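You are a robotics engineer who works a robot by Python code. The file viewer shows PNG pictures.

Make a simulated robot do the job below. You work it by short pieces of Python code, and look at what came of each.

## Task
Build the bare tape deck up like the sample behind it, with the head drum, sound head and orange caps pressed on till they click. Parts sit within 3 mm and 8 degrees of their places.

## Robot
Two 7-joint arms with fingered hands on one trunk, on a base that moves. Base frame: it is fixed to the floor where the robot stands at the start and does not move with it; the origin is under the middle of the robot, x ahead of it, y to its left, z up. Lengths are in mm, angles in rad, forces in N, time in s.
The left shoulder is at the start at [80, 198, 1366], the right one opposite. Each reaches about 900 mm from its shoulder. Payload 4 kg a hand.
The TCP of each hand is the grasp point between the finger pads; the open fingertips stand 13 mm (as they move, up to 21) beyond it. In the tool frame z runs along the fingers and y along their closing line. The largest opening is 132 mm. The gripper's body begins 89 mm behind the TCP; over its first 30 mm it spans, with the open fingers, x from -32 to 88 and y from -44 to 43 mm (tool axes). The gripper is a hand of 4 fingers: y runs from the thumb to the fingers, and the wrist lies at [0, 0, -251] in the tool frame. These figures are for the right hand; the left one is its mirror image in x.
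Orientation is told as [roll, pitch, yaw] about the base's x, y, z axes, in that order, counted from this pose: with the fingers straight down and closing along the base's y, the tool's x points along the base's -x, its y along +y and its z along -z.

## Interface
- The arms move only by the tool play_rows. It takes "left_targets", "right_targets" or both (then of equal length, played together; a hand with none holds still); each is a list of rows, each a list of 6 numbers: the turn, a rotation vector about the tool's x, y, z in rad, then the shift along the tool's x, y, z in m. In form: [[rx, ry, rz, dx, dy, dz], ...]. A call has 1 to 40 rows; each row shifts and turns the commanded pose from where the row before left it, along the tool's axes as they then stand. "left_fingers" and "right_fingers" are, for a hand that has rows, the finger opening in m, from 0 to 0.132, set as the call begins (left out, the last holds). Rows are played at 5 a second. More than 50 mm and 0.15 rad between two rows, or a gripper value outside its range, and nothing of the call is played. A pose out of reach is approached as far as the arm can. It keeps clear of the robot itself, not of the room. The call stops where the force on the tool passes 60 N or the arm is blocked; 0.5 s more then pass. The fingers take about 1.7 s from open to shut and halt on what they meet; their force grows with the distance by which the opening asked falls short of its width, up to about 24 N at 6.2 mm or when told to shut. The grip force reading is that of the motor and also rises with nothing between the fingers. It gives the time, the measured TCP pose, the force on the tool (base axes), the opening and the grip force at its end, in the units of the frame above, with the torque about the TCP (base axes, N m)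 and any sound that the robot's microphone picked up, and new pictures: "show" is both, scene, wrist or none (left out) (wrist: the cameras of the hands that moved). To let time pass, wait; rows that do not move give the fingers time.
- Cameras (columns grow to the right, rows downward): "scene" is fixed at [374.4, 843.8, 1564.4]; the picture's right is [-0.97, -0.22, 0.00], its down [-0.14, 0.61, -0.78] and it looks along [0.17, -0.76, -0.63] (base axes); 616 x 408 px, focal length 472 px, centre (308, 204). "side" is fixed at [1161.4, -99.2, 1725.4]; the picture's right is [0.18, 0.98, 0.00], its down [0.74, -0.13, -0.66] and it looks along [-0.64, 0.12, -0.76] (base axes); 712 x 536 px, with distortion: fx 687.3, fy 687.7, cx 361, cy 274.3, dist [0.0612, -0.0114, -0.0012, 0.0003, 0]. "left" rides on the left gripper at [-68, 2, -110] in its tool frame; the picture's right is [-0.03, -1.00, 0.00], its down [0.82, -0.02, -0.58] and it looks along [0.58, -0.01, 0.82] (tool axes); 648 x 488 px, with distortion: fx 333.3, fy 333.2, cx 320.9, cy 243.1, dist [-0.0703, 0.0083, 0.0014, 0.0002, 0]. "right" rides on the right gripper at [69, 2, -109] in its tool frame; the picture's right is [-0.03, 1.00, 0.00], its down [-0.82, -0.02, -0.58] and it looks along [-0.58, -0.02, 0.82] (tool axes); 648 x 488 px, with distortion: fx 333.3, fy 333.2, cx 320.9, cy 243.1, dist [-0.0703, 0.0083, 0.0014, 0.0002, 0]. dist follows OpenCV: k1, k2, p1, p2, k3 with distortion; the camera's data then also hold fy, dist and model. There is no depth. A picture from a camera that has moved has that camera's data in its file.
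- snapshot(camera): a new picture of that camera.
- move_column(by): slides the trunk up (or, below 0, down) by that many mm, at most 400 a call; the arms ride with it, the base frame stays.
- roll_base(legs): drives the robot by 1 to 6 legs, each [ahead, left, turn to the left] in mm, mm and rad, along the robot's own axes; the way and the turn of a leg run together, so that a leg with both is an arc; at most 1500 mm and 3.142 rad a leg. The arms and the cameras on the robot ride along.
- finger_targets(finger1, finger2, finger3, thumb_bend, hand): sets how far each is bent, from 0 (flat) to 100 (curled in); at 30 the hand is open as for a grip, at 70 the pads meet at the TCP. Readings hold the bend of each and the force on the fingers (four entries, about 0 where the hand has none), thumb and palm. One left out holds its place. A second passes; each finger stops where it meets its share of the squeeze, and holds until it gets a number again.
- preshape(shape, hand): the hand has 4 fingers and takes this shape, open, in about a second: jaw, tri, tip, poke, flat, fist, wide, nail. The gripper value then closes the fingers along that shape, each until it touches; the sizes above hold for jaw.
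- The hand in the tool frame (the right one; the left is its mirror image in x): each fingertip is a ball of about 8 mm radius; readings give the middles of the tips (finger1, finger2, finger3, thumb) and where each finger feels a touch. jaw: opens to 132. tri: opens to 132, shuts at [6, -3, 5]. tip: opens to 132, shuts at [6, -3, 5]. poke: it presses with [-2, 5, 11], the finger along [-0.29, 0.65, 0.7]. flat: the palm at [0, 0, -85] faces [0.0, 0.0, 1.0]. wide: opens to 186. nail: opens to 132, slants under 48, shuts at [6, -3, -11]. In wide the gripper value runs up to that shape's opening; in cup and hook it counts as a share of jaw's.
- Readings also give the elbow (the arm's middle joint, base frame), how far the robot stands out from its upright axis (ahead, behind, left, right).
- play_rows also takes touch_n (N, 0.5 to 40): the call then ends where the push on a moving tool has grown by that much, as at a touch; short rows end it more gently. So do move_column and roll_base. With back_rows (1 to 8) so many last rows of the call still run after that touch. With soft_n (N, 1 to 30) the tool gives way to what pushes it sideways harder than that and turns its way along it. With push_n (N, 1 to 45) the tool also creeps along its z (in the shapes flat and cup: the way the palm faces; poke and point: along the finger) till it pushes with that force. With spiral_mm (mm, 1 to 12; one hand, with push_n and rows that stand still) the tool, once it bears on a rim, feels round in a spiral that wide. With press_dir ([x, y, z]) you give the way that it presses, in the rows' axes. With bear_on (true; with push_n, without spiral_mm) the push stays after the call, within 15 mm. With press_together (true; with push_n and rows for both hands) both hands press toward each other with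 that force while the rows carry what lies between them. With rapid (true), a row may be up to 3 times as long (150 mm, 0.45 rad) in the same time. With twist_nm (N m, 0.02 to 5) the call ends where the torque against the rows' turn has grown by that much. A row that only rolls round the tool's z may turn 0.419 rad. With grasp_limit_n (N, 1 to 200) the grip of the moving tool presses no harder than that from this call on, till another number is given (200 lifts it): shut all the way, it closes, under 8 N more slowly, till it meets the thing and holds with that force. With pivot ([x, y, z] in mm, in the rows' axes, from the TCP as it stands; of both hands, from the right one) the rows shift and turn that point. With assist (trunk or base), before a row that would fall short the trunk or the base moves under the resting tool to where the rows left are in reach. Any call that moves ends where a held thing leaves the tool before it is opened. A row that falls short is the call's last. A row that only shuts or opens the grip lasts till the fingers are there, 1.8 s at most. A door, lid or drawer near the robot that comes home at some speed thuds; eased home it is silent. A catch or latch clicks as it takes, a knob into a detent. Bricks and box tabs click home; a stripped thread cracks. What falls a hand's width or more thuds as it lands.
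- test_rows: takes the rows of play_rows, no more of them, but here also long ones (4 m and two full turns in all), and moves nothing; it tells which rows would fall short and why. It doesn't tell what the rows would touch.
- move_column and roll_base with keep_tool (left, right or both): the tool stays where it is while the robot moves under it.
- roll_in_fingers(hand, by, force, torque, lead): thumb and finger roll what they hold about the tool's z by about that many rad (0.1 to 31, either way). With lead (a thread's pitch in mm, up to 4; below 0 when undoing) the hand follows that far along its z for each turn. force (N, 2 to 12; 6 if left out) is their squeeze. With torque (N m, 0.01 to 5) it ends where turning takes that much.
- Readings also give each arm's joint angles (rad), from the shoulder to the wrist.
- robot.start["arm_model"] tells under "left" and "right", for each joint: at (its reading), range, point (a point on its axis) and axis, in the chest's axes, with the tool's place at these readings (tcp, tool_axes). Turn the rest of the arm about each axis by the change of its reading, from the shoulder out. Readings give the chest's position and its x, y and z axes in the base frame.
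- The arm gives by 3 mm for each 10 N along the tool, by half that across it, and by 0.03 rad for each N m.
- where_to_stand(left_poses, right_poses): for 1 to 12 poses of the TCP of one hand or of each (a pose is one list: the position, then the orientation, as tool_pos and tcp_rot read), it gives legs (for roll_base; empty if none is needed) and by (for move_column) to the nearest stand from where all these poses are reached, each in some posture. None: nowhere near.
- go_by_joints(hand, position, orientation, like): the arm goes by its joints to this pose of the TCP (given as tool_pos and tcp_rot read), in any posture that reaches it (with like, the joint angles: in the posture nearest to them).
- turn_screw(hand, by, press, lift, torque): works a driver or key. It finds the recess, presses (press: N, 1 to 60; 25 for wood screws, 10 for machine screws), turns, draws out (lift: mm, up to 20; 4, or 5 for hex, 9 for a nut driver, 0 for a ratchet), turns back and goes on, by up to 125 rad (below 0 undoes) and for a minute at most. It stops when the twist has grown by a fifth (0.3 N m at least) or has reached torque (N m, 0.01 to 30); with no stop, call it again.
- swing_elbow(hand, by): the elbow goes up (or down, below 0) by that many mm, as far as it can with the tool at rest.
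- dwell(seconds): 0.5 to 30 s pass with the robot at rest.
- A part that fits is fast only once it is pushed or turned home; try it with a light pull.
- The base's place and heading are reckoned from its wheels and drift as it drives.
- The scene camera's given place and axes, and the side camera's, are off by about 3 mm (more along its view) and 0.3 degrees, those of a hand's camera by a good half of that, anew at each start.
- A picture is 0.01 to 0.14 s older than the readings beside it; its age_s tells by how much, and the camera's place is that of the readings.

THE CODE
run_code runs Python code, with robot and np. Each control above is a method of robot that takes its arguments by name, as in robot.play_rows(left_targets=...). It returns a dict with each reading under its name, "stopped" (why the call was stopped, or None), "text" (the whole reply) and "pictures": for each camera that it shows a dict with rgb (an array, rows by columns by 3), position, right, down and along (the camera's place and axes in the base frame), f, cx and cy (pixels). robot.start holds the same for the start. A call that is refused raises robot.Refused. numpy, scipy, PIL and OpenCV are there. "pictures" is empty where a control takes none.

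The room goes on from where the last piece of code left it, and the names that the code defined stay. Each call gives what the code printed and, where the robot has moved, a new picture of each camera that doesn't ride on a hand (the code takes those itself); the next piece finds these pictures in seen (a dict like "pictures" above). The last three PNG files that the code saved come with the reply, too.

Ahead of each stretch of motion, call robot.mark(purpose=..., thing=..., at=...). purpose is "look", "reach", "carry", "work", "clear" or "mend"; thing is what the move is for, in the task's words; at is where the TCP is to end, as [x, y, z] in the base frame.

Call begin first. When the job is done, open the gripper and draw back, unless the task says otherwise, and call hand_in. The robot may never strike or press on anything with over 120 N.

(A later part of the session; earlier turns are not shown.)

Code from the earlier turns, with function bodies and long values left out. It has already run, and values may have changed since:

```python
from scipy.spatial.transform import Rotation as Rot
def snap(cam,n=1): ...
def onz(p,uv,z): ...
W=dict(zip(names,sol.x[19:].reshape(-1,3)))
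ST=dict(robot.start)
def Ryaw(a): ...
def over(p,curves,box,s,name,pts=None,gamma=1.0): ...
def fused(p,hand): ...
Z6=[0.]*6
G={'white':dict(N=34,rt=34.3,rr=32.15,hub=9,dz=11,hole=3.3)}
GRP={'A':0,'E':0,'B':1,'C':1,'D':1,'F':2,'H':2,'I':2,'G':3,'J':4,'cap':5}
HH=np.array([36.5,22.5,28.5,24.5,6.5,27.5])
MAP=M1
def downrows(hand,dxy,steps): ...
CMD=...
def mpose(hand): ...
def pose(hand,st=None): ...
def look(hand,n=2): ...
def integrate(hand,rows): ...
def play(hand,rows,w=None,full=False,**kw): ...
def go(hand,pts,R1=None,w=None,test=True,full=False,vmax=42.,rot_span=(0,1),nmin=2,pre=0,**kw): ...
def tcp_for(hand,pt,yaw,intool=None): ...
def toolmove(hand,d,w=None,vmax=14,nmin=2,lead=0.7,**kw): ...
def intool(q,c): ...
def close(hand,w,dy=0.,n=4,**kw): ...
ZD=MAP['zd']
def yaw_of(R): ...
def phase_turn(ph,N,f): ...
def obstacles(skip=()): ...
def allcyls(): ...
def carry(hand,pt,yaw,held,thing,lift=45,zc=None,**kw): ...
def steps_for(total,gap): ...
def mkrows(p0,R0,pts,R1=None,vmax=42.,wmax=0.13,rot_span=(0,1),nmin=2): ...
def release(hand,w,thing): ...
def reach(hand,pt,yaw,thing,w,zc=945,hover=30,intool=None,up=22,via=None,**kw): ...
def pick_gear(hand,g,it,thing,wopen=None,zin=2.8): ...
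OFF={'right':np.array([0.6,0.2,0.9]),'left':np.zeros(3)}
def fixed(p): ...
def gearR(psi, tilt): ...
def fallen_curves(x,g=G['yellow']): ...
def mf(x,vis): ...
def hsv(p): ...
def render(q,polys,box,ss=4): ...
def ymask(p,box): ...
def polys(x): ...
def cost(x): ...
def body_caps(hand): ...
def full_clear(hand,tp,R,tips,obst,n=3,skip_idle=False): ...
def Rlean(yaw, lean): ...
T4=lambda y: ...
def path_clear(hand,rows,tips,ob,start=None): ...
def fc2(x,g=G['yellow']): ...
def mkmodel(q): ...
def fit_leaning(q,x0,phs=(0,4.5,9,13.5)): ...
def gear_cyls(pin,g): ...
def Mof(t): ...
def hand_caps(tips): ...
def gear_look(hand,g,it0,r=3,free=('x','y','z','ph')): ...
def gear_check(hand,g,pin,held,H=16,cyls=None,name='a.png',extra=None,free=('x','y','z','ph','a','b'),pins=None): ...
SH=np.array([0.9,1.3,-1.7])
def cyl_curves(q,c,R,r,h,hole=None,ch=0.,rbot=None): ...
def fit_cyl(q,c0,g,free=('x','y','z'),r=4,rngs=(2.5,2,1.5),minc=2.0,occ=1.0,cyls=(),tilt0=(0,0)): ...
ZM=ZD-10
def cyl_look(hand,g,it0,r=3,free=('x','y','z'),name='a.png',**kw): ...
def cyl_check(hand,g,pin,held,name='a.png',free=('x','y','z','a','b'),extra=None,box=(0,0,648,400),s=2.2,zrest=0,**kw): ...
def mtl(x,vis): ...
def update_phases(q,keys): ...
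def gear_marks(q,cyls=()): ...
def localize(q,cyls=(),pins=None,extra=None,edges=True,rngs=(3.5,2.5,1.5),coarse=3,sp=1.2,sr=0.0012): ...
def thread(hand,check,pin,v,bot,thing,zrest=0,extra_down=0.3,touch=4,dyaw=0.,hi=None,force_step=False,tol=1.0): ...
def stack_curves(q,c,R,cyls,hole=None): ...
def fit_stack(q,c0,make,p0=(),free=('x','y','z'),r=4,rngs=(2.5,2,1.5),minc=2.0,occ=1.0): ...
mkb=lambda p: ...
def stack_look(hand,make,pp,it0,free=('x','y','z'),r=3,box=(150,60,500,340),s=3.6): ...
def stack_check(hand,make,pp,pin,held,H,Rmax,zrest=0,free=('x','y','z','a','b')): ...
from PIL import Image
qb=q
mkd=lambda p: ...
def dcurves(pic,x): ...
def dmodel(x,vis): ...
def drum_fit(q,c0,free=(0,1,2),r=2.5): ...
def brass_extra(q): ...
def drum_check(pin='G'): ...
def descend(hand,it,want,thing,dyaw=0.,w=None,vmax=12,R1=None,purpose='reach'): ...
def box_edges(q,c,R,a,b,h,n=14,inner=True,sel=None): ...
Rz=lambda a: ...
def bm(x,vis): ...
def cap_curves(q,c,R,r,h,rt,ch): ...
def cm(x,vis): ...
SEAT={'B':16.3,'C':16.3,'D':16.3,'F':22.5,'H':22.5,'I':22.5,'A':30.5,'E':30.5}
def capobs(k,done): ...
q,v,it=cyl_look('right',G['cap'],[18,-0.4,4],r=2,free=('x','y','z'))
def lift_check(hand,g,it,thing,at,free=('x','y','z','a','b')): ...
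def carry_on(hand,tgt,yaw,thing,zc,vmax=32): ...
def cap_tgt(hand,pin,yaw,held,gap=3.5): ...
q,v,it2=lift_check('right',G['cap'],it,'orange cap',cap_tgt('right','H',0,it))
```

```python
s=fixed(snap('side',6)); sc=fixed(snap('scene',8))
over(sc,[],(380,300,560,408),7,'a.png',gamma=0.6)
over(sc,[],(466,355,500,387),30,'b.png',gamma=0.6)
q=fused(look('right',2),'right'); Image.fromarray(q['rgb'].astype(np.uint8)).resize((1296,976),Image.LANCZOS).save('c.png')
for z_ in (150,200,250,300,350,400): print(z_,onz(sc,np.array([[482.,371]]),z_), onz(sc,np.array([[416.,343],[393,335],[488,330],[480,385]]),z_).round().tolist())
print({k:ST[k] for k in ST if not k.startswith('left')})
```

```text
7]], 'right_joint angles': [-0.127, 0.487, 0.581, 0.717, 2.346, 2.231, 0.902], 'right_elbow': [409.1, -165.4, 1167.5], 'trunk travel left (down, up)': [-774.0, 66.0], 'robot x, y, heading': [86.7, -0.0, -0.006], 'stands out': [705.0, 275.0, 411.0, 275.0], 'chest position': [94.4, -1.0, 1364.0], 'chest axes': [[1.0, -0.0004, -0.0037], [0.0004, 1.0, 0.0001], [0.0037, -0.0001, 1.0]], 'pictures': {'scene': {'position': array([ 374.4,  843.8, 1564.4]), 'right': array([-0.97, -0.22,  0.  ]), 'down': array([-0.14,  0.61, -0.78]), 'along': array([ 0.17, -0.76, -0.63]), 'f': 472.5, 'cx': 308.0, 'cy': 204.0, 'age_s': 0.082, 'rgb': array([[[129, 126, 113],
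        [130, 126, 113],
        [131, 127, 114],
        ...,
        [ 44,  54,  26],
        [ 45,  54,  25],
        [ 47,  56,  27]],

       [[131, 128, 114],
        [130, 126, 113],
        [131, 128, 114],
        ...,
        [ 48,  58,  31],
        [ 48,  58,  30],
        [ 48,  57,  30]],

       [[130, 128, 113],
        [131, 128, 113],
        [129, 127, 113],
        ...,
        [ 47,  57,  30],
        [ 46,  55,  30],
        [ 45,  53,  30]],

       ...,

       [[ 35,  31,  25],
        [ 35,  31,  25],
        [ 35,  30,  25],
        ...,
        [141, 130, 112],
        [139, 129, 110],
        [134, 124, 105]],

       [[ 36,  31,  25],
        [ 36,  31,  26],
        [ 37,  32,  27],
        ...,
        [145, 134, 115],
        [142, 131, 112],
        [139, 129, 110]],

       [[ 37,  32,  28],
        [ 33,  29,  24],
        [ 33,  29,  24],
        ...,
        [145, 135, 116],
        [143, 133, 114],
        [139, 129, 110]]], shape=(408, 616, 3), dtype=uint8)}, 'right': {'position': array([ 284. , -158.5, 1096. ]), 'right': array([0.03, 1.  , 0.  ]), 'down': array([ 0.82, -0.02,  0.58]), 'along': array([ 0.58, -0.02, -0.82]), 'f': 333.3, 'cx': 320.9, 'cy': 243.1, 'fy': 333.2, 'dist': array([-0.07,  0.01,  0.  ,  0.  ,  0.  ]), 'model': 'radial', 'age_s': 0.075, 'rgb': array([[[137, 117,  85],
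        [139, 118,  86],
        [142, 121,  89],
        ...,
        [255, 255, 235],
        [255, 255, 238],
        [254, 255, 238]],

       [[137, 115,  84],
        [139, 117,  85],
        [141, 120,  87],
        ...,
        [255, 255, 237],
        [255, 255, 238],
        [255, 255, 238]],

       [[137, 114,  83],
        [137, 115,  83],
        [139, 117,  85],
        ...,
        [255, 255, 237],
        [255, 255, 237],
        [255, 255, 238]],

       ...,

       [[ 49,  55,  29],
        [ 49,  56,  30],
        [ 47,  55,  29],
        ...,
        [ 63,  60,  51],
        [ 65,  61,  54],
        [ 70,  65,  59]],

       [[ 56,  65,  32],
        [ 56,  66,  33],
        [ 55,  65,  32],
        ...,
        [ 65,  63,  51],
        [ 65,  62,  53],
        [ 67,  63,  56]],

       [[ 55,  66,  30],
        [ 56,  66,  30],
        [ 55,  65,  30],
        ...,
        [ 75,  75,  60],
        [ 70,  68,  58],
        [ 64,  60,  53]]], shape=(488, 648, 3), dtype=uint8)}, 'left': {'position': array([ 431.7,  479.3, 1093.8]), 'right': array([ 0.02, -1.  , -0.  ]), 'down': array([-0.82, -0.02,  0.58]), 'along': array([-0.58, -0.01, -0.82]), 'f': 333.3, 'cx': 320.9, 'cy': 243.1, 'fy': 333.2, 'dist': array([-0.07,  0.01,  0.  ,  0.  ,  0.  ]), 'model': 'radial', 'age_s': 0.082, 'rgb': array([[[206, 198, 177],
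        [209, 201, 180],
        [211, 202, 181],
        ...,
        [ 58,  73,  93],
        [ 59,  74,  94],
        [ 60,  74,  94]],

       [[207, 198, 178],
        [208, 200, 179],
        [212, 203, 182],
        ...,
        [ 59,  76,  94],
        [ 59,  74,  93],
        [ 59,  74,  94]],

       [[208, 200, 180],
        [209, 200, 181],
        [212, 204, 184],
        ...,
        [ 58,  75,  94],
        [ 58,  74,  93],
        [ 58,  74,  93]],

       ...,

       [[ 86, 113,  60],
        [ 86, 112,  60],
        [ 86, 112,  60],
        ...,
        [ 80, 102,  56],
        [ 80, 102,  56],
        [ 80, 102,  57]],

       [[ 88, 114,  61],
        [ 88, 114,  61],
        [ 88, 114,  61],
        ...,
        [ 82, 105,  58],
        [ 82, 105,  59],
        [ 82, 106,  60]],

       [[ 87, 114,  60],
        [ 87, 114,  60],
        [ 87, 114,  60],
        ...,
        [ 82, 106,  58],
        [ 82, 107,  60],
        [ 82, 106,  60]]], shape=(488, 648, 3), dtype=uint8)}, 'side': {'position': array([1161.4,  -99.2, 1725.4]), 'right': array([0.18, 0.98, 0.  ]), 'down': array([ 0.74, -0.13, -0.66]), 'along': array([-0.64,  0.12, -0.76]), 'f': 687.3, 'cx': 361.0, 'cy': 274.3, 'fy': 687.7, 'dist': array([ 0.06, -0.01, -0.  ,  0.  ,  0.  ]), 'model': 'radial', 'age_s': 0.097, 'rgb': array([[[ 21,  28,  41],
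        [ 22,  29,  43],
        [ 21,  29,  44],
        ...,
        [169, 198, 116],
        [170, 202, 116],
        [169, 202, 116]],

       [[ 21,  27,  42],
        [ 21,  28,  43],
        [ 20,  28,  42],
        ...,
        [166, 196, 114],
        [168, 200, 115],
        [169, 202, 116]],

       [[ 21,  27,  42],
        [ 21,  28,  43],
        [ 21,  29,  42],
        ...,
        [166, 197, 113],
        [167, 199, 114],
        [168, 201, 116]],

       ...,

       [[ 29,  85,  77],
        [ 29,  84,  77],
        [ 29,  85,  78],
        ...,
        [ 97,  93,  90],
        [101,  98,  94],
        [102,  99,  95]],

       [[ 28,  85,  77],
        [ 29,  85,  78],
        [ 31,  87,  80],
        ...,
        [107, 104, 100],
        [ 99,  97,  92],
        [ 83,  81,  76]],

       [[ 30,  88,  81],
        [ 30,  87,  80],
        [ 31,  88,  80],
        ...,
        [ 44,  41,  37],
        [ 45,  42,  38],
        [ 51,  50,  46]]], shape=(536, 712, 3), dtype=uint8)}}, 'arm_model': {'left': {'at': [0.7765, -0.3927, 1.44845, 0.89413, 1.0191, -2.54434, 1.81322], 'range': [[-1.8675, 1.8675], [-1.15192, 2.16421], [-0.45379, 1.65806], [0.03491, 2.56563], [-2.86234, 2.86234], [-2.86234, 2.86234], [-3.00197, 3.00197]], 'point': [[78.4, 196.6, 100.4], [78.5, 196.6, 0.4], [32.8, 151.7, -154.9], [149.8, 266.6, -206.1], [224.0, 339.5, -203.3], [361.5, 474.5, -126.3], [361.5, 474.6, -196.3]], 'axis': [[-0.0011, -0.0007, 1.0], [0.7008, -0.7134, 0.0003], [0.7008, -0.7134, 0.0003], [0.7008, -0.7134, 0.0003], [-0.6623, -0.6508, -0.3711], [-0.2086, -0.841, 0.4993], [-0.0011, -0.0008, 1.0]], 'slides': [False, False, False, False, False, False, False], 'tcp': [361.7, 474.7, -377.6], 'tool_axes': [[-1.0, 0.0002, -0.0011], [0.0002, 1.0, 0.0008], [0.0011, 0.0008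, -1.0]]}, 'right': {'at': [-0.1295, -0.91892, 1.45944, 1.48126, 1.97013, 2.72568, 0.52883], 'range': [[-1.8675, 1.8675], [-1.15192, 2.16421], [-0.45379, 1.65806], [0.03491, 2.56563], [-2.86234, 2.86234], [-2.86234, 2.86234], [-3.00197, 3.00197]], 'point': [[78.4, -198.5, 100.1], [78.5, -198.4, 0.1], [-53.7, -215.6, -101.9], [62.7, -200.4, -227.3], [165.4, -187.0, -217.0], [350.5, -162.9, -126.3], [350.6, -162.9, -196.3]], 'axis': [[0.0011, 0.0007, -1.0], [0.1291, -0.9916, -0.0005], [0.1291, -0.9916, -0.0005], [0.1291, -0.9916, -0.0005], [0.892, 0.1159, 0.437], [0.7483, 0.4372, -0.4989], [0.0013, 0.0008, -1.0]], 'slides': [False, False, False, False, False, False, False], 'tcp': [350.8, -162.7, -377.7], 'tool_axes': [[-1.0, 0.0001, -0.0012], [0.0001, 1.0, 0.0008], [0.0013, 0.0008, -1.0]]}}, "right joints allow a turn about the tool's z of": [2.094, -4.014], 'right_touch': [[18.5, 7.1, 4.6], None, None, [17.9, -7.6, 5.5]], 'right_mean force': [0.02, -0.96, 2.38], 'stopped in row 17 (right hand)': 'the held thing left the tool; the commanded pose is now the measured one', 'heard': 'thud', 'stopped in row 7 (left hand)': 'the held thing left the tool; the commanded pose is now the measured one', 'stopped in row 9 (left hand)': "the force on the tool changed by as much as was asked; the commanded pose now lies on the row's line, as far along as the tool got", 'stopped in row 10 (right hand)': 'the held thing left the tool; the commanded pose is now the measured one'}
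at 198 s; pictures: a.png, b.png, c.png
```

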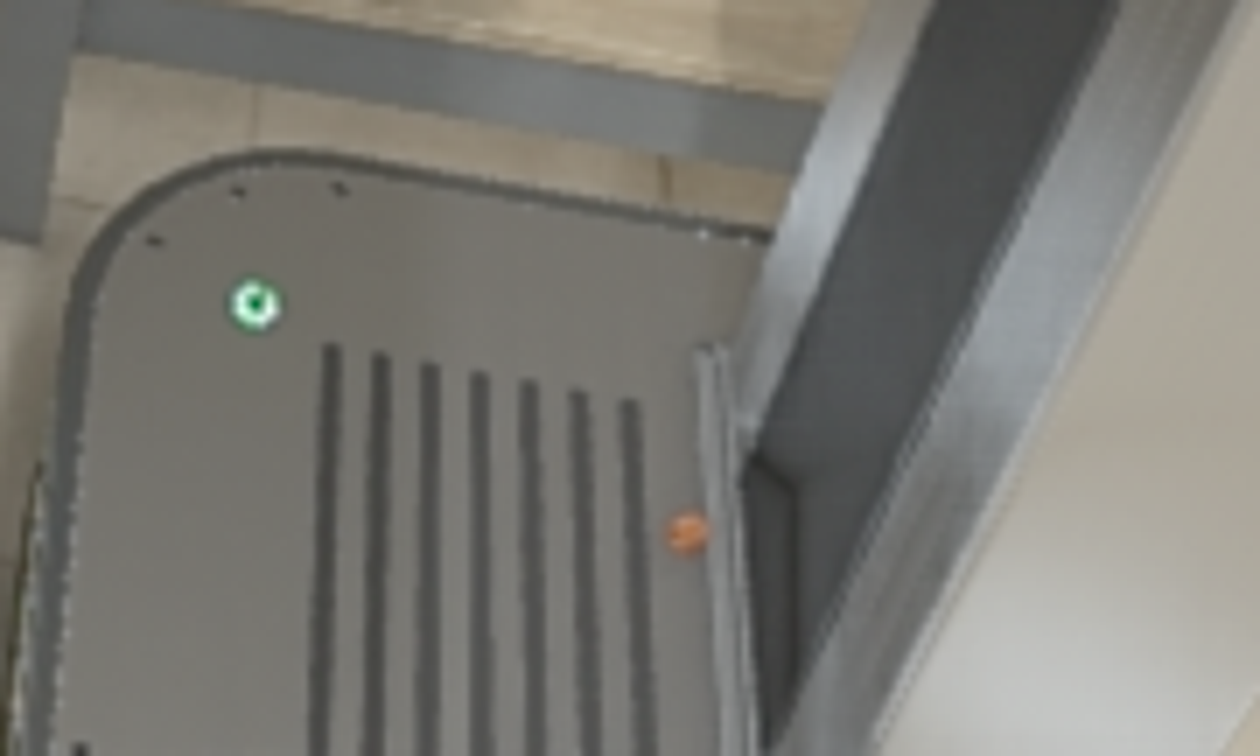

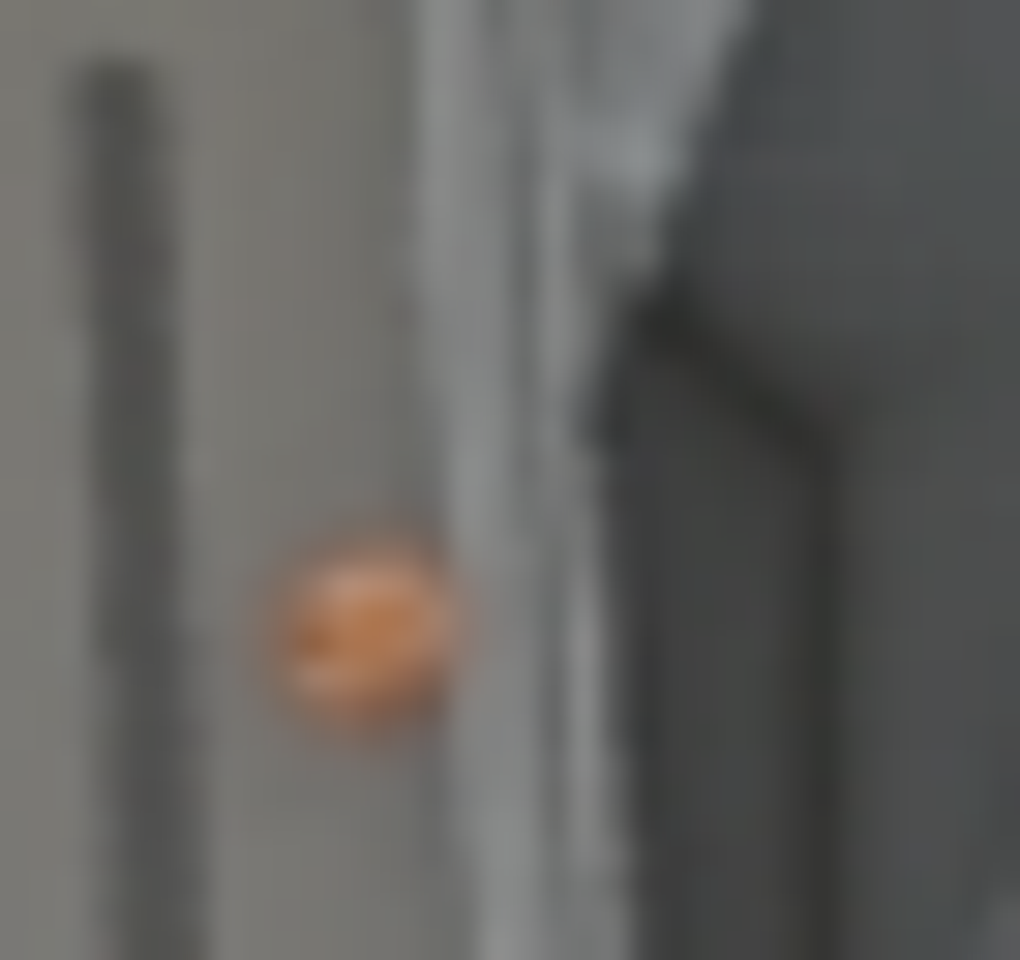

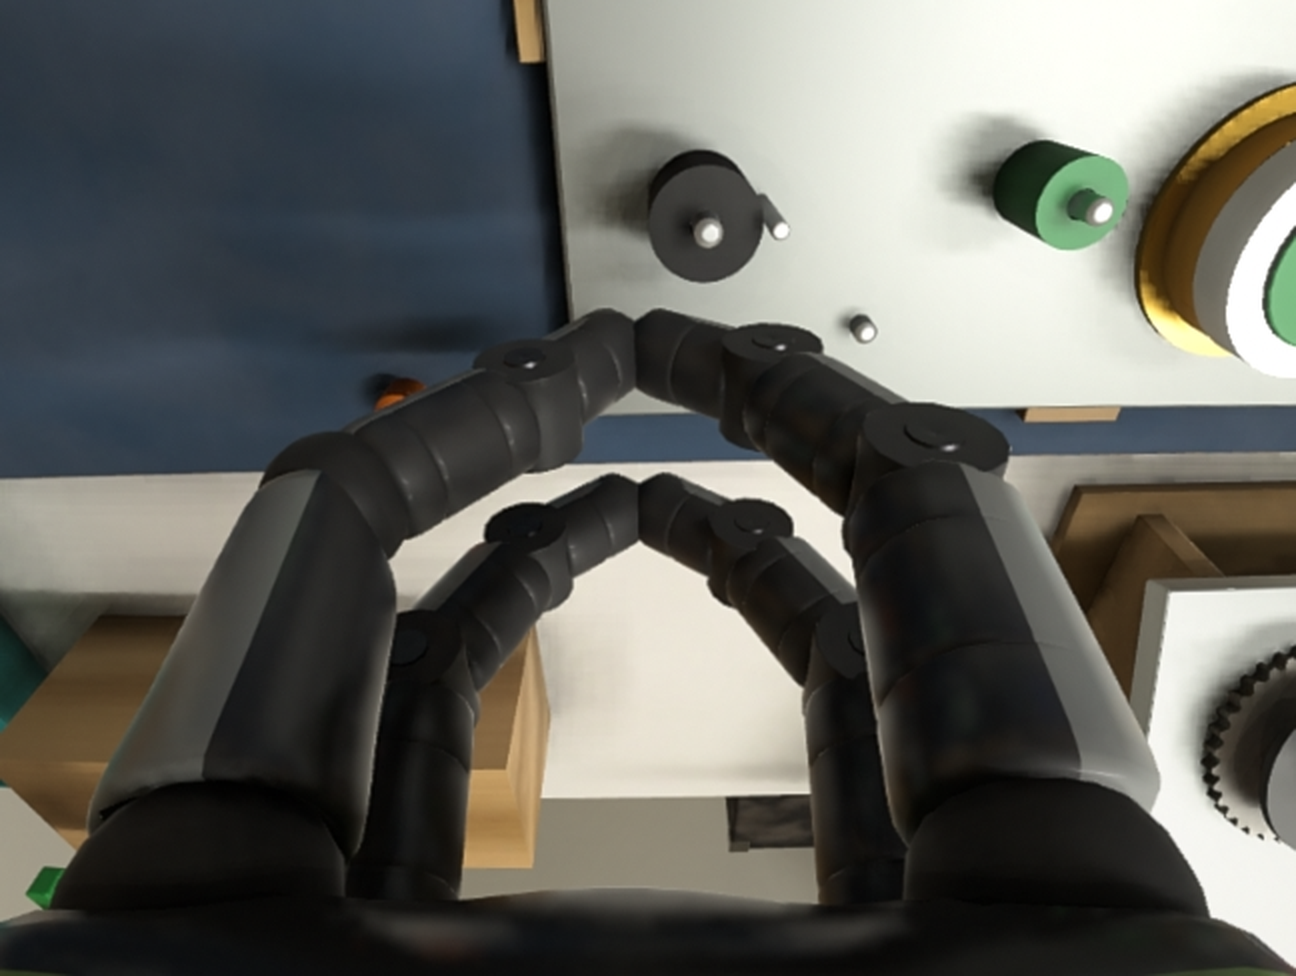

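```python
for k in ['pictures','arm_model']: 
    if k in ST: AMODEL=ST[k] if k=='arm_model' else None; 
print(list(ST.keys()))
for z_ in (150,200,250,300,350,400): print(z_,onz(sc,np.array([[478.,376]]),z_).round(), onz(sc,np.array([[416.3,343],[481,349.5],[426.5,349.5],[401.5,334.3],[414,327.3],[428.3,327]]),z_).round().tolist())
Image.fromarray(qb['rgb'].astype(np.uint8)).crop((448,0,648,130)).resize((1200,780),Image.LANCZOS).save('a.png')
q=fused(look('left',2),'left'); Image.fromarray(q['rgb'].astype(np.uint8)).resize((1296,976),Image.LANCZOS).save('b.png')
Image.fromarray(robot.start['pictures']['right']['rgb'].astype(np.uint8)).resize((1296,976),Image.LANCZOS).save('c.png')
print(robot.start['text'][:2500])
```

```text
['stopped', 'text', 'time_s', 'left_tool_pos', 'left_tcp_rot', 'left_contact_force', 'left_ft_torque', 'left_width', 'left_grasp_force', 'left_shape', 'left_bend', 'left_finger forces', 'left_fingertips', 'left_joint angles', 'left_elbow', 'right_tool_pos', 'right_tcp_rot', 'right_contact_force', 'right_ft_torque', 'right_width', 'right_grasp_force', 'right_shape', 'right_bend', 'right_finger forces', 'right_fingertips', 'right_joint angles', 'right_elbow', 'trunk travel left (down, up)', 'robot x, y, heading', 'stands out', 'chest position', 'chest axes', 'pictures', 'arm_model', "right joints allow a turn about the tool's z of", 'right_touch', 'left_mean force', 'right_mean force', 'stopped in row 17 (right hand)', "left joints allow a turn about the tool's z of", 'left_touch', 'heard', 'stopped in row 7 (left hand)', 'stopped in row 9 (left hand)', 'stopped in row 10 (right hand)']
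150 [[  23. -118.  150.]] [[227.0, -202.0, 150.0], [8.0, -225.0, 150.0], [191.0, -183.0, 150.0], [279.0, -227.0, 150.0], [238.0, -268.0, 150.0], [188.0, -280.0, 150.0]]
200 [[ 35. -84. 200.]] [[232.0, -165.0, 200.0], [21.0, -187.0, 200.0], [197.0, -147.0, 200.0], [283.0, -190.0, 200.0], [243.0, -228.0, 200.0], [194.0, -241.0, 200.0]]
250 [[ 48. -51. 250.]] [[237.0, -129.0, 250.0], [34.0, -149.0, 250.0], [204.0, -111.0, 250.0], [286.0, -152.0, 250.0], [247.0, -189.0, 250.0], [201.0, -201.0, 250.0]]
300 [[ 60. -17. 300.]] [[242.0, -92.0, 300.0], [47.0, -112.0, 300.0], [210.0, -75.0, 300.0], [289.0, -114.0, 300.0], [252.0, -150.0, 300.0], [207.0, -161.0, 300.0]]
350 [[ 73.  17. 350.]] [[247.0, -55.0, 350.0], [59.0, -74.0, 350.0], [217.0, -39.0, 350.0], [293.0, -77.0, 350.0], [257.0, -111.0, 350.0], [214.0, -122.0, 350.0]]
400 [[ 85.  51. 400.]] [[252.0, -18.0, 400.0], [72.0, -37.0, 400.0], [223.0, -3.0, 400.0], [296.0, -39.0, 400.0], [262.0, -72.0, 400.0], [220.0, -82.0, 400.0]]
time_s: 0.0
left_tool_pos: [364.2, 474.9, 986.4]
left_tcp_rot: [0.0, 0.003, -0.001]
left_contact_force: [0.0, 0.2, 0.3]
left_ft_torque: [0.01, 0.0, -0.02]
left_width: 132.1
left_grasp_force: 0.1
left_shape: jaw
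left_bend: [30.0, 30.0, 30.0, 30.0]
left_finger forces: [0.1, 0.0, 0.1, 0.0, 0.1, 0.0]
left_fingertips: [[-17.5, 73.8, 4.5], [18.7, 73.5, 4.6], [17.8, -73.2, 4.5], [-18.4, -73.9, 4.7]]
left_joint angles: [0.777, -0.393, 1.449, 0.894, 1.019, -2.545, 1.813]
left_elbow: [151.4, 267.5, 1159.5]
right_tool_pos: [354.4, -162.3, 988.8]
right_tcp_rot: [0.001, 0.003, -0.001]
right_contact_force: [0.1, 0.0, 0.5]
right_ft_torque: [0.03, -0.03, 0.0]
right_width: 132.2
right_grasp_force: 0.0
right_shape: jaw
right_bend: [30.0, 30.0, 30.0, 30.0]
right_finger forces: [0.1, 0.0, 0.0, 0.0, 0.0, 0.0]
right_fingertips: [[18.1, 74.0, 5.0], [-18.1, 73.8, 4.2], [-18.1, -74.3, 5.0], [18.0, -74.5, 5.2]]
right_joint angles: [-0.129, -0.92, 1.459, 1.482, 1.97, 2.726, 0.529]
right_elbow: [62.5, -199.1, 1138.5]
trunk travel left (down, up): [-775.0, 65.0]
robot x, y, heading: [-0.3, -3.9, 0.002]
stands out: [459.0, 275.0, 559.0, 275.0]
chest position: [1.4, -0.1, 1365.1]
chest axes: [[1.0, 0.0, -0.0011], [0.0, 1.0, -0.0007], [0.0011, 0.0007, 1.0]]
at 198 s; pictures: a.png, b.png, c.png
```

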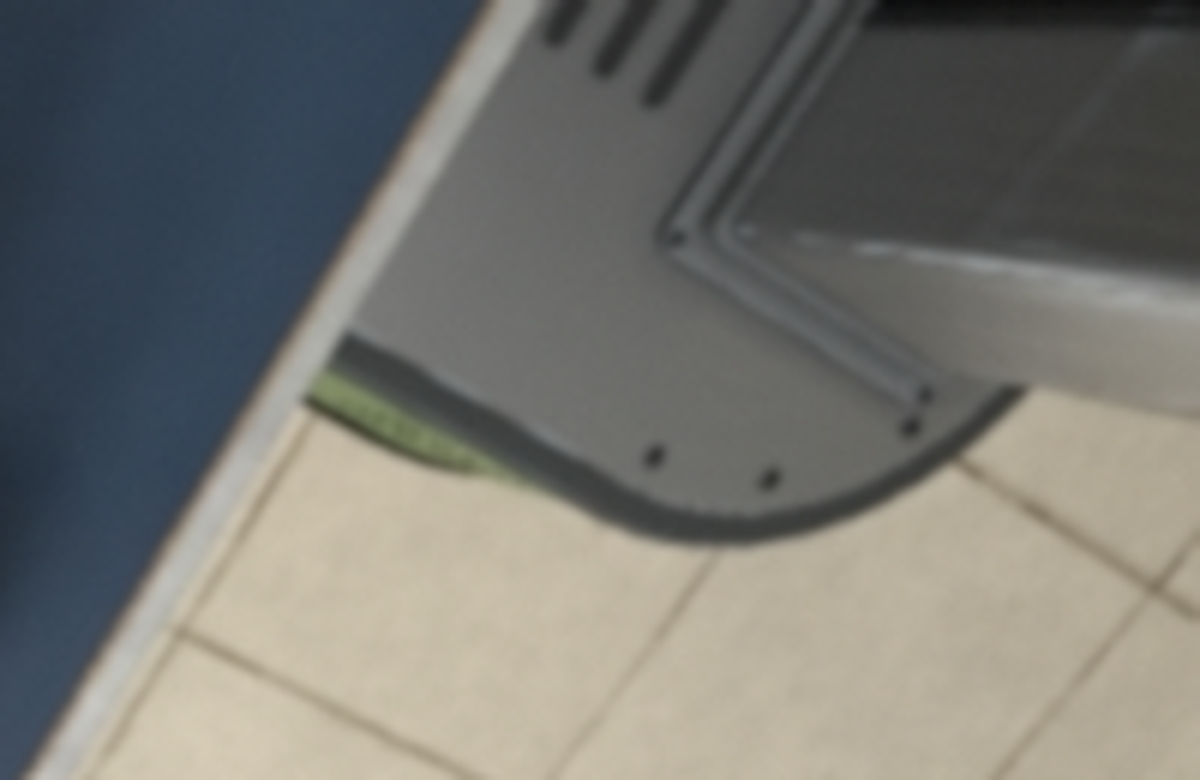

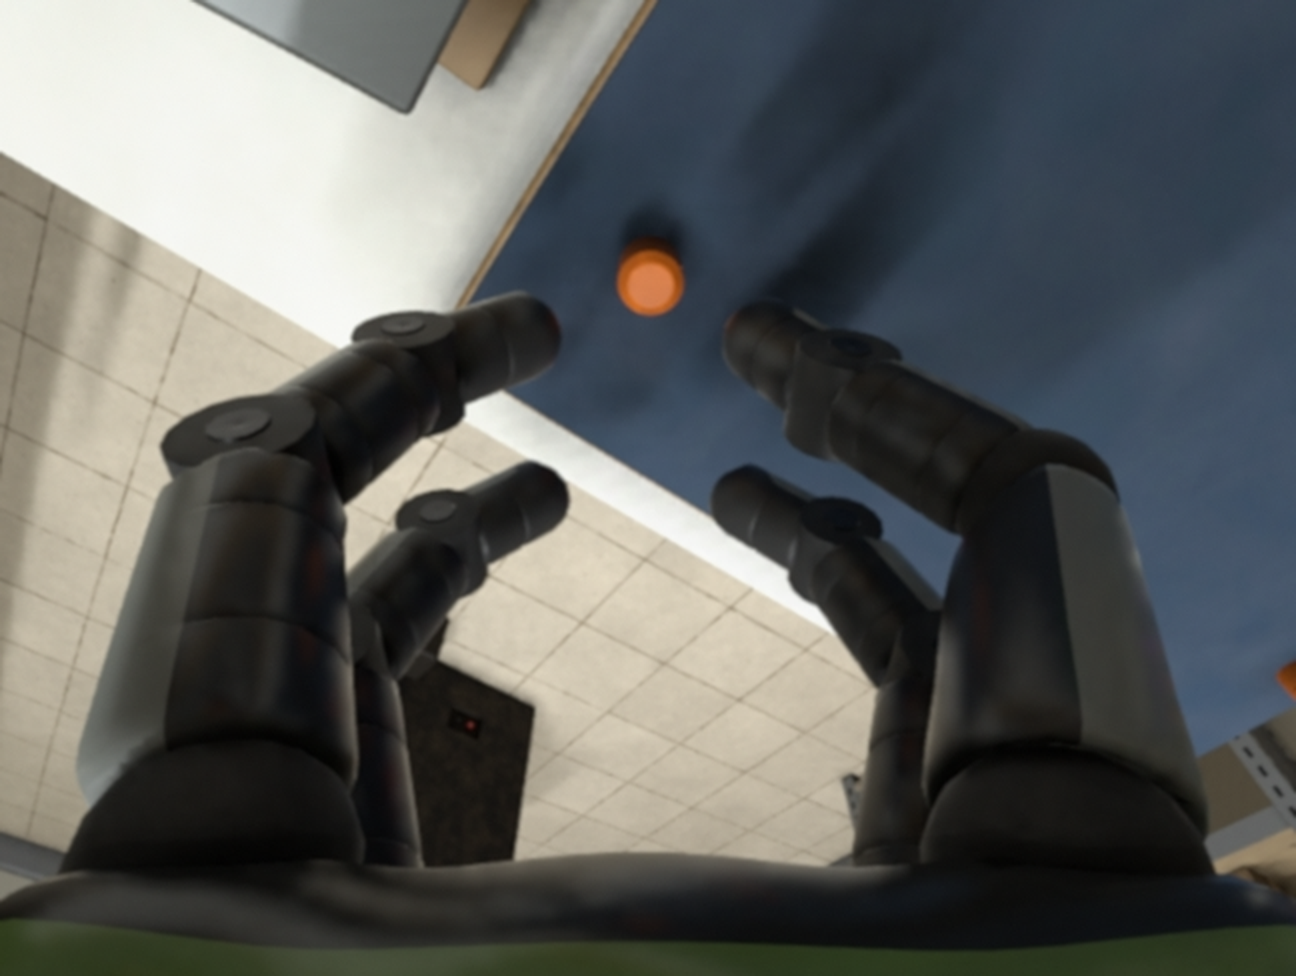

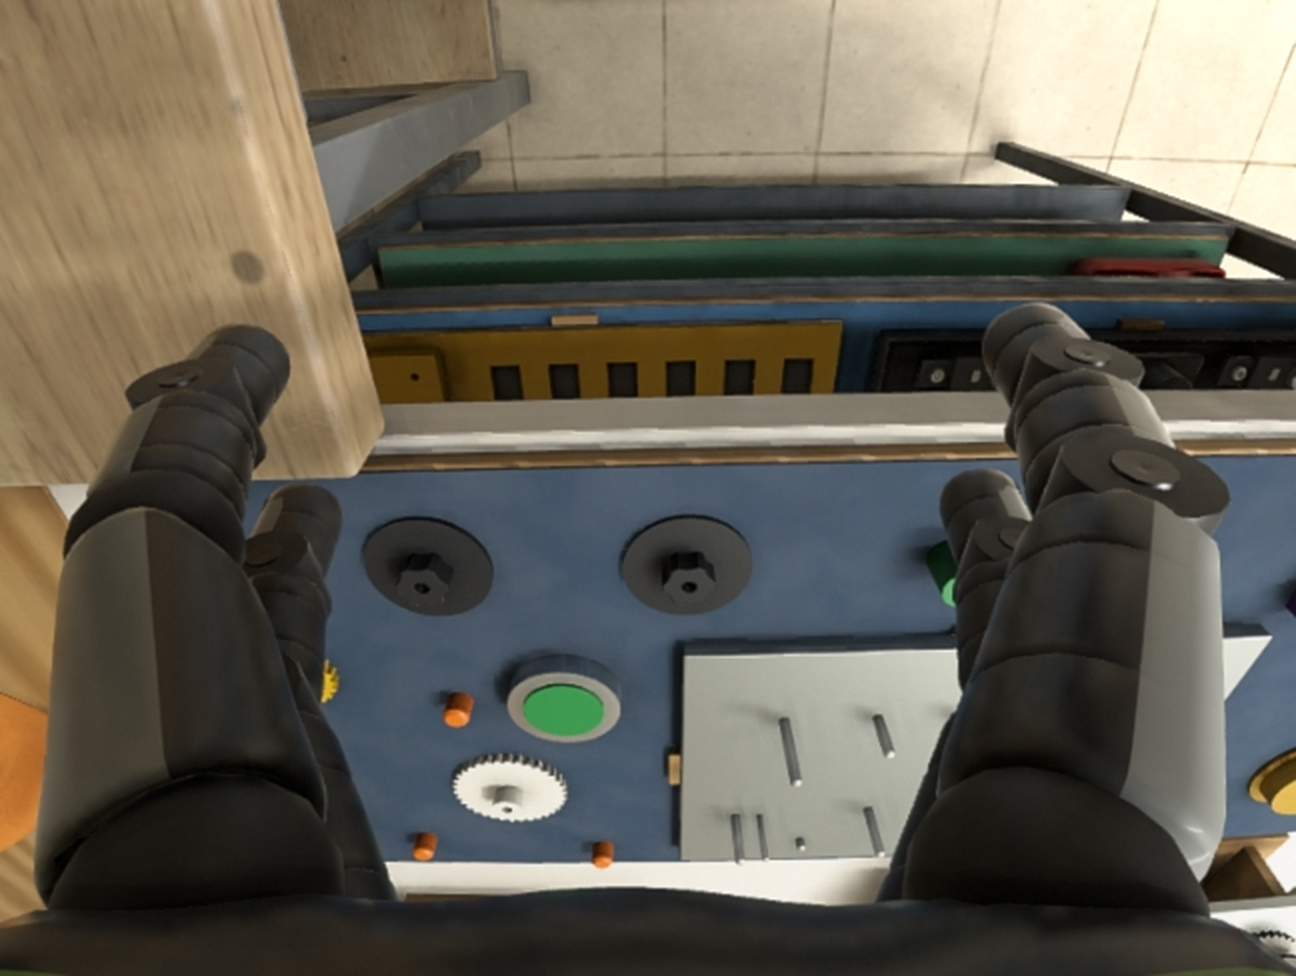

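```python
def orange_blob(p,box):
    im=p['rgb'].astype(float)[box[1]:box[3],box[0]:box[2]]; w_=np.clip(im[...,0]-im[...,2]-25,0,None)
    ys,xs=np.mgrid[box[1]:box[3],box[0]:box[2]]
    return np.array([(w_*xs).sum(),(w_*ys).sum()])/w_.sum(),w_.sum()
for i in range(2):
    p=snap('scene',2); print(orange_blob(p,(440,345,495,405)))
print(orange_blob(sc,(440,345,495,405)))
for z_ in (200,220,240,260,280,300):
    print(z_,onz(sc,np.array([[479.3,349.3],[469.8,357.0]]),z_).round().tolist(),onz(qb,np.array([[558.0,39.2],[556.3,17.3]]),z_).round().tolist(),onz(sc,np.array([[478.,376]]),z_+7).round())
```

```text
(array([477.73, 375.63]), np.float64(1089.0))
(array([477.74, 375.63]), np.float64(1106.0))
(array([477.75, 375.62]), np.float64(1099.0))
200 [[26.0, -187.0, 200.0], [58.0, -150.0, 200.0]] [[4.0, 134.0, 200.0], [37.0, 101.0, 200.0]] [[ 37. -80. 207.]]
220 [[31.0, -172.0, 220.0], [63.0, -135.0, 220.0]] [[16.0, 138.0, 220.0], [48.0, 106.0, 220.0]] [[ 42. -66. 227.]]
240 [[36.0, -157.0, 240.0], [67.0, -121.0, 240.0]] [[28.0, 142.0, 240.0], [60.0, 111.0, 240.0]] [[ 47. -53. 247.]]
260 [[41.0, -141.0, 260.0], [72.0, -106.0, 260.0]] [[40.0, 145.0, 260.0], [71.0, 115.0, 260.0]] [[ 52. -39. 267.]]
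280 [[46.0, -126.0, 280.0], [77.0, -92.0, 280.0]] [[52.0, 149.0, 280.0], [82.0, 120.0, 280.0]] [[ 57. -26. 287.]]
300 [[52.0, -111.0, 300.0], [81.0, -77.0, 300.0]] [[65.0, 153.0, 300.0], [94.0, 125.0, 300.0]] [[ 62. -12. 307.]]
at 198 s; pictures: none, as the robot has not moved
```

```python
capB=np.array([50.,-42,263])
def rpy(R): return Rot.from_matrix(R@np.diag([-1.,1,-1])).as_euler('xyz')
def test_pose(hand,p,R,via=None):
    p0,R0=pose(hand); rows=[]
    for pp,RR in (via or [])+[(p,R)]:
        rows.append([*Rot.from_matrix(R0.T@RR).as_rotvec(),*(R0.T@(np.array(pp)-p0)/1000)]); p0,R0=np.array(pp,float),RR
    return robot.test_rows(**{hand+'_targets':[[float(x) for x in r] for r in rows]})['text'].split('\n')[0]
for pitch in (0,30,55):
    for yaw in (180,90,0):
        for dz in (10,60):
            R=Rot.from_rotvec([0,np.radians(pitch),0]).as_matrix()@Ryaw(np.radians(yaw))
            p=capB+[18,0,dz]
            print(pitch,yaw,dz,R[:,2].round(2),test_pose('right',p,R)[:330])
```

```text
0 180 10 [ 0.  0. -1.] right hand would fall short: row 1 (row 1: joint 5 at its end (1 is at the shoulder); short by 391.0 mm and 1.309 rad; no clear posture reaches the last pose from here; it does with the base -71.0 mm ahead and 71.0 to the left and the trunk moved by -300.0; with assist the robot looks for a place from which the rows are in reach
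0 180 60 [ 0.  0. -1.] right hand would fall short: row 1 (row 1: joint 3, 5 at its end (1 is at the shoulder); short by 313.0 mm and 1.082 rad; no clear posture reaches the last pose from here; it does with the base -100.0 mm ahead and 0.0 to the left and the trunk moved by -300.0; with assist the robot looks for a place from which the rows are in re
0 90 10 [ 0.  0. -1.] right hand would fall short: row 1 (row 1: joint 3, 5 at its end (1 is at the shoulder); short by 383.0 mm and 0.646 rad; no clear posture reaches the last pose from here; it does with the base -71.0 mm ahead and 71.0 to the left and the trunk moved by -300.0; with assist the robot looks for a place from which the rows are in re
0 90 60 [ 0.  0. -1.] right hand would fall short: row 1 (row 1: joint 3, 5 at its end (1 is at the shoulder); short by 310.0 mm and 0.541 rad; no clear posture reaches the last pose from here; it does with the base -71.0 mm ahead and 71.0 to the left and the trunk moved by -300.0; with assist the robot looks for a place from which the rows are in re
0 0 10 [ 0.  0. -1.] right hand would fall short: row 1 (row 1: joint 3, 5 at its end (1 is at the shoulder); short by 383.0 mm and 0.017 rad; no clear posture reaches the last pose from here; it does with the base -71.0 mm ahead and 71.0 to the left and the trunk moved by -300.0; with assist the robot looks for a place from which the rows are in re
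0 0 60 [ 0.  0. -1.] right hand would fall short: row 1 (row 1: joint 3, 5 at its end (1 is at the shoulder); short by 310.0 mm and 0.017 rad; no clear posture reaches the last pose from here; it does with the base -100.0 mm ahead and 0.0 to the left and the trunk moved by -300.0; with assist the robot looks for a place from which the rows are in re
30 180 10 [-0.5   0.   -0.87] right hand would fall short: row 1 (row 1: joint 5 at its end (1 is at the shoulder); short by 569.0 mm and 1.902 rad; no clear posture reaches the last pose from here; it does with the base 0.0 mm ahead and 300.0 to the left and the trunk moved by -300.0; with assist the robot looks for a place from which the rows are in reach)
30 180 60 [-0.5   0.   -0.87] right hand would fall short: row 1 (row 1: joint 5 at its end (1 is at the shoulder); short by 517.0 mm and 1.798 rad; the last pose is in reach with the trunk moved by -250.0 mm; with assist the robot looks for a place from which the rows are in reach)
30 90 10 [-0.5   0.   -0.87] right hand would fall short: row 1 (row 1: joint 5 at its end (1 is at the shoulder); short by 479.0 mm and 0.82 rad; the last pose is in reach with the trunk moved by -300.0 mm; with assist the robot looks for a place from which the rows are in reach)
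30 90 60 [-0.5   0.   -0.87] right hand would fall short: row 1 (row 1: joint 5 at its end (1 is at the shoulder); short by 427.0 mm and 0.785 rad; the last pose is in reach with the trunk moved by -250.0 mm; with assist the robot looks for a place from which the rows are in reach)
30 0 10 [-0.5   0.   -0.87] right hand would fall short: row 1 (row 1: joint 5 at its end (1 is at the shoulder); short by 429.0 mm and 0.244 rad; no clear posture reaches the last pose from here; it does with the base 0.0 mm ahead and 300.0 to the left and the trunk moved by -300.0; with assist the robot looks for a place from which the rows are in reach)
30 0 60 [-0.5   0.   -0.87] right hand would fall short: row 1 (row 1: joint 5 at its end (1 is at the shoulder); short by 377.0 mm and 0.209 rad; the last pose is in reach with the trunk moved by -250.0 mm; with assist the robot looks for a place from which the rows are in reach)
55 180 10 [-0.82  0.   -0.57] right hand would fall short: row 1 (row 1: joint 5 at its end (1 is at the shoulder); short by 655.0 mm and 2.199 rad; no clear posture reaches the last pose from here; with assist the robot looks for a place from which the rows are in reach)
55 180 60 [-0.82  0.   -0.57] right hand would fall short: row 1 (row 1: joint 5 at its end (1 is at the shoulder); short by 609.0 mm and 2.112 rad; the last pose is in reach with the trunk moved by -350.0 mm; with assist the robot looks for a place from which the rows are in reach)
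55 90 10 [-0.82  0.   -0.57] right hand would fall short: row 1 (row 1: joint 5 at its end (1 is at the shoulder); short by 516.0 mm and 0.977 rad; no clear posture reaches the last pose from here; with assist the robot looks for a place from which the rows are in reach)
55 90 60 [-0.82  0.   -0.57] right hand would fall short: row 1 (row 1: joint 5 at its end (1 is at the shoulder); short by 459.0 mm and 0.908 rad; the last pose is in reach with the trunk moved by -350.0 mm; with assist the robot looks for a place from which the rows are in reach)
55 0 10 [-0.82  0.   -0.57] right hand would fall short: row 1 (row 1: joint 5 at its end (1 is at the shoulder); short by 463.0 mm and 0.471 rad; no clear posture reaches the last pose from here; with assist the robot looks for a place from which the rows are in reach)
55 0 60 [-0.82  0.   -0.57] right hand would fall short: row 1 (row 1: joint 5 at its end (1 is at the shoulder); short by 405.0 mm and 0.436 rad; the last pose is in reach with the trunk moved by -350.0 mm; with assist the robot looks for a place from which the rows are in reach)
at 198 s; pictures: scene, side
```

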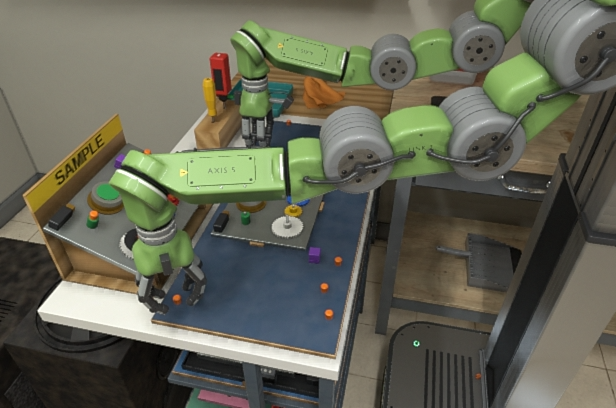

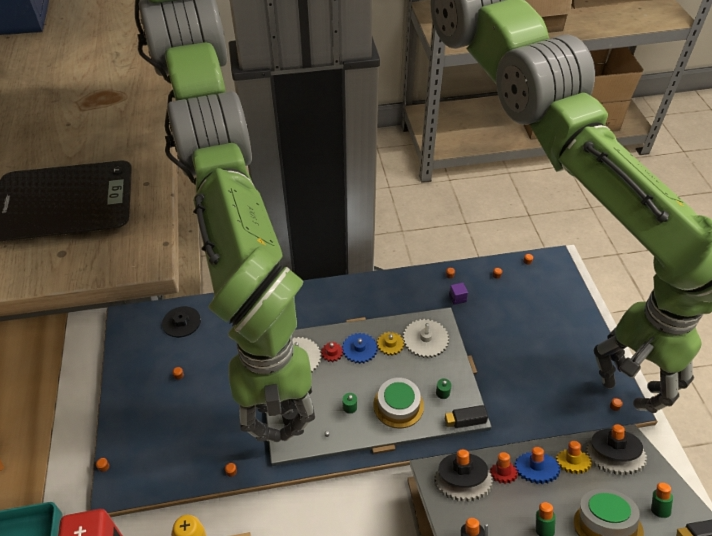

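```python
def approach(hand,pt,yaw,thing,w=28,zc=None,hover=22,vmax=36,purpose='reach'):
    """from free air to a hover over pt (no lift first)"""
    tgt=tcp_for(hand,np.array(pt)+[0,0,hover],yaw); p0,_=pose(hand); d=tgt-p0; d[2]=0; L=np.linalg.norm(d); u=d/L
    b=tgt-u*min(25,L*0.3); b[2]=max(zc or 0,tgt[2]+12)
    robot.mark(purpose=purpose,thing=thing,at=list(tgt-[0,0,hover]))
    return go(hand,[b,tgt+[0,0,4]-u*3,tgt],Ryaw(yaw),w=w,rot_span=(0,0.9),vmax=vmax)
CMD['right'][1]=Rot.from_euler('xyz',[-0.001,0.0,0.0]).as_matrix()@np.diag([-1.,1,-1])
approach('right',W['cap4']+SH,0.,'orange cap',zc=930)
q=fused(look('right'),'right')
q,v,it=cyl_look('right',G['cap'],intool(q,np.r_[(W['cap4']+SH)[:2],ZM+11.5]),r=4)
descend('right',it,[17.3,-0.3,4.0],'orange cap',w=24)
q,v,it=cyl_look('right',G['cap'],[17.3,-0.4,4.5],r=3)
print(ST['right_fingertips'],q['tp'])
```

```text
right pos [760.3, -193.6, 906.8] rot [-0.001, 0.0, -0.001] F [-1.0, -0.8, -0.2] w 27.3 gf 0.1 stopped: None
  >> right joints allow a turn about the tool's z of: [2.094, -4.014]
  cmd [ 759.88 -195.9   906.56] reading-cmd [0.42 2.3  0.24]
(104, 0.08307782517398041) in tool [17.48 -1.61 25.35] tilt [0. 0.] r,h,hole [ 7.03 11.5   0.  ]
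right pos [760.6, -197.6, 886.7] rot [-0.001, 0.0, -0.001] F [0.0, -0.7, 2.1] w 23.4 gf 0.1 stopped: None
  >> right joints allow a turn about the tool's z of: [1.92, -4.014]
  cmd [ 759.7  -197.2   885.21] reading-cmd [ 0.9  -0.4   1.49]
(104, 0.10268779802277819) in tool [17.01  0.42  4.65] tilt [0. 0.] r,h,hole [ 7.03 11.5   0.  ]
[[17.8, 19.7, 5.4], [-17.7, 19.4, 5.3], [-18.0, -19.5, 4.8], [19.5, -19.7, 5.0]] [ 760.59 -197.38  887.33]
at 201 s; pictures: scene, side, a.png
```

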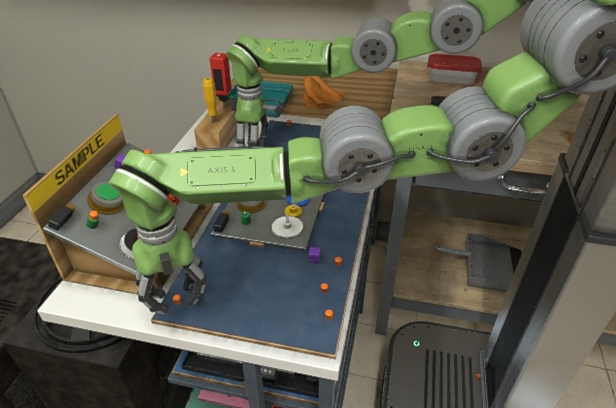

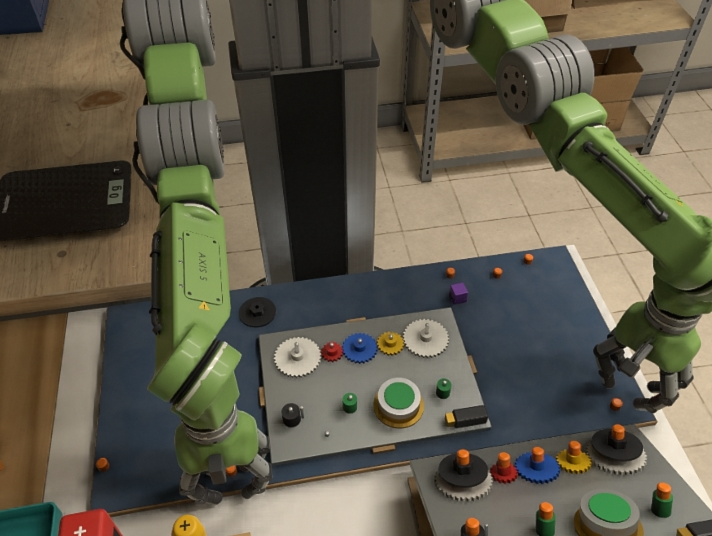

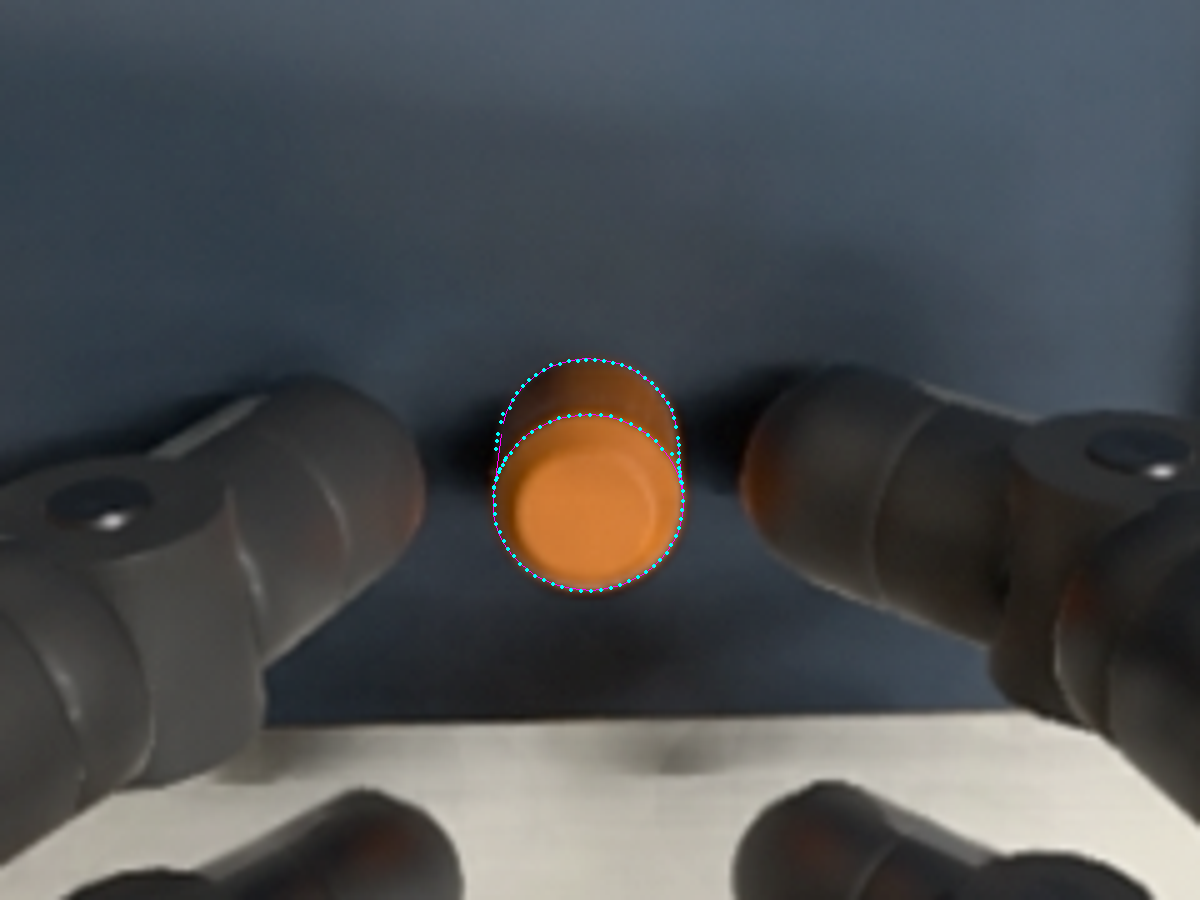

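```python
r=play('right',[[0,0,0,-0.0006,0.0002,-0.0003]]+[Z6]*4,w=0,grasp_limit_n=5)
print(ST['right_fingertips'],ST['right_finger forces'],r.get('right_touch'))
q,v,it=cyl_look('right',G['cap'],[17.5,0,4.5],r=2,free=('x','y','z'))
```

```text
right pos [759.9, -198.4, 885.9] rot [-0.001, 0.0, 0.0] F [-0.4, -0.8, 2.9] w 7.5 gf 4.7 stopped: None
  >> right joints allow a turn about the tool's z of: [1.92, -4.014]
  cmd [ 760.3  -197.    885.51] reading-cmd [-0.4  -1.4   0.39]
[[17.7, 13.2, 5.3], [-18.4, 6.4, 4.1], [-18.1, -5.0, 4.1], [19.4, -13.5, 4.9]] [4.4, 0.1, 0.0, 0.1, 6.3, 0.1] [[18.5, 6.8, 5.9], None, None, [18.2, -9.6, 7.5]]
(60, 0.13656154796056774) in tool [17.    0.19  3.89] tilt [0. 0.] r,h,hole [ 7.03 11.5   0.  ]
at 202 s; pictures: scene, side, a.png
```

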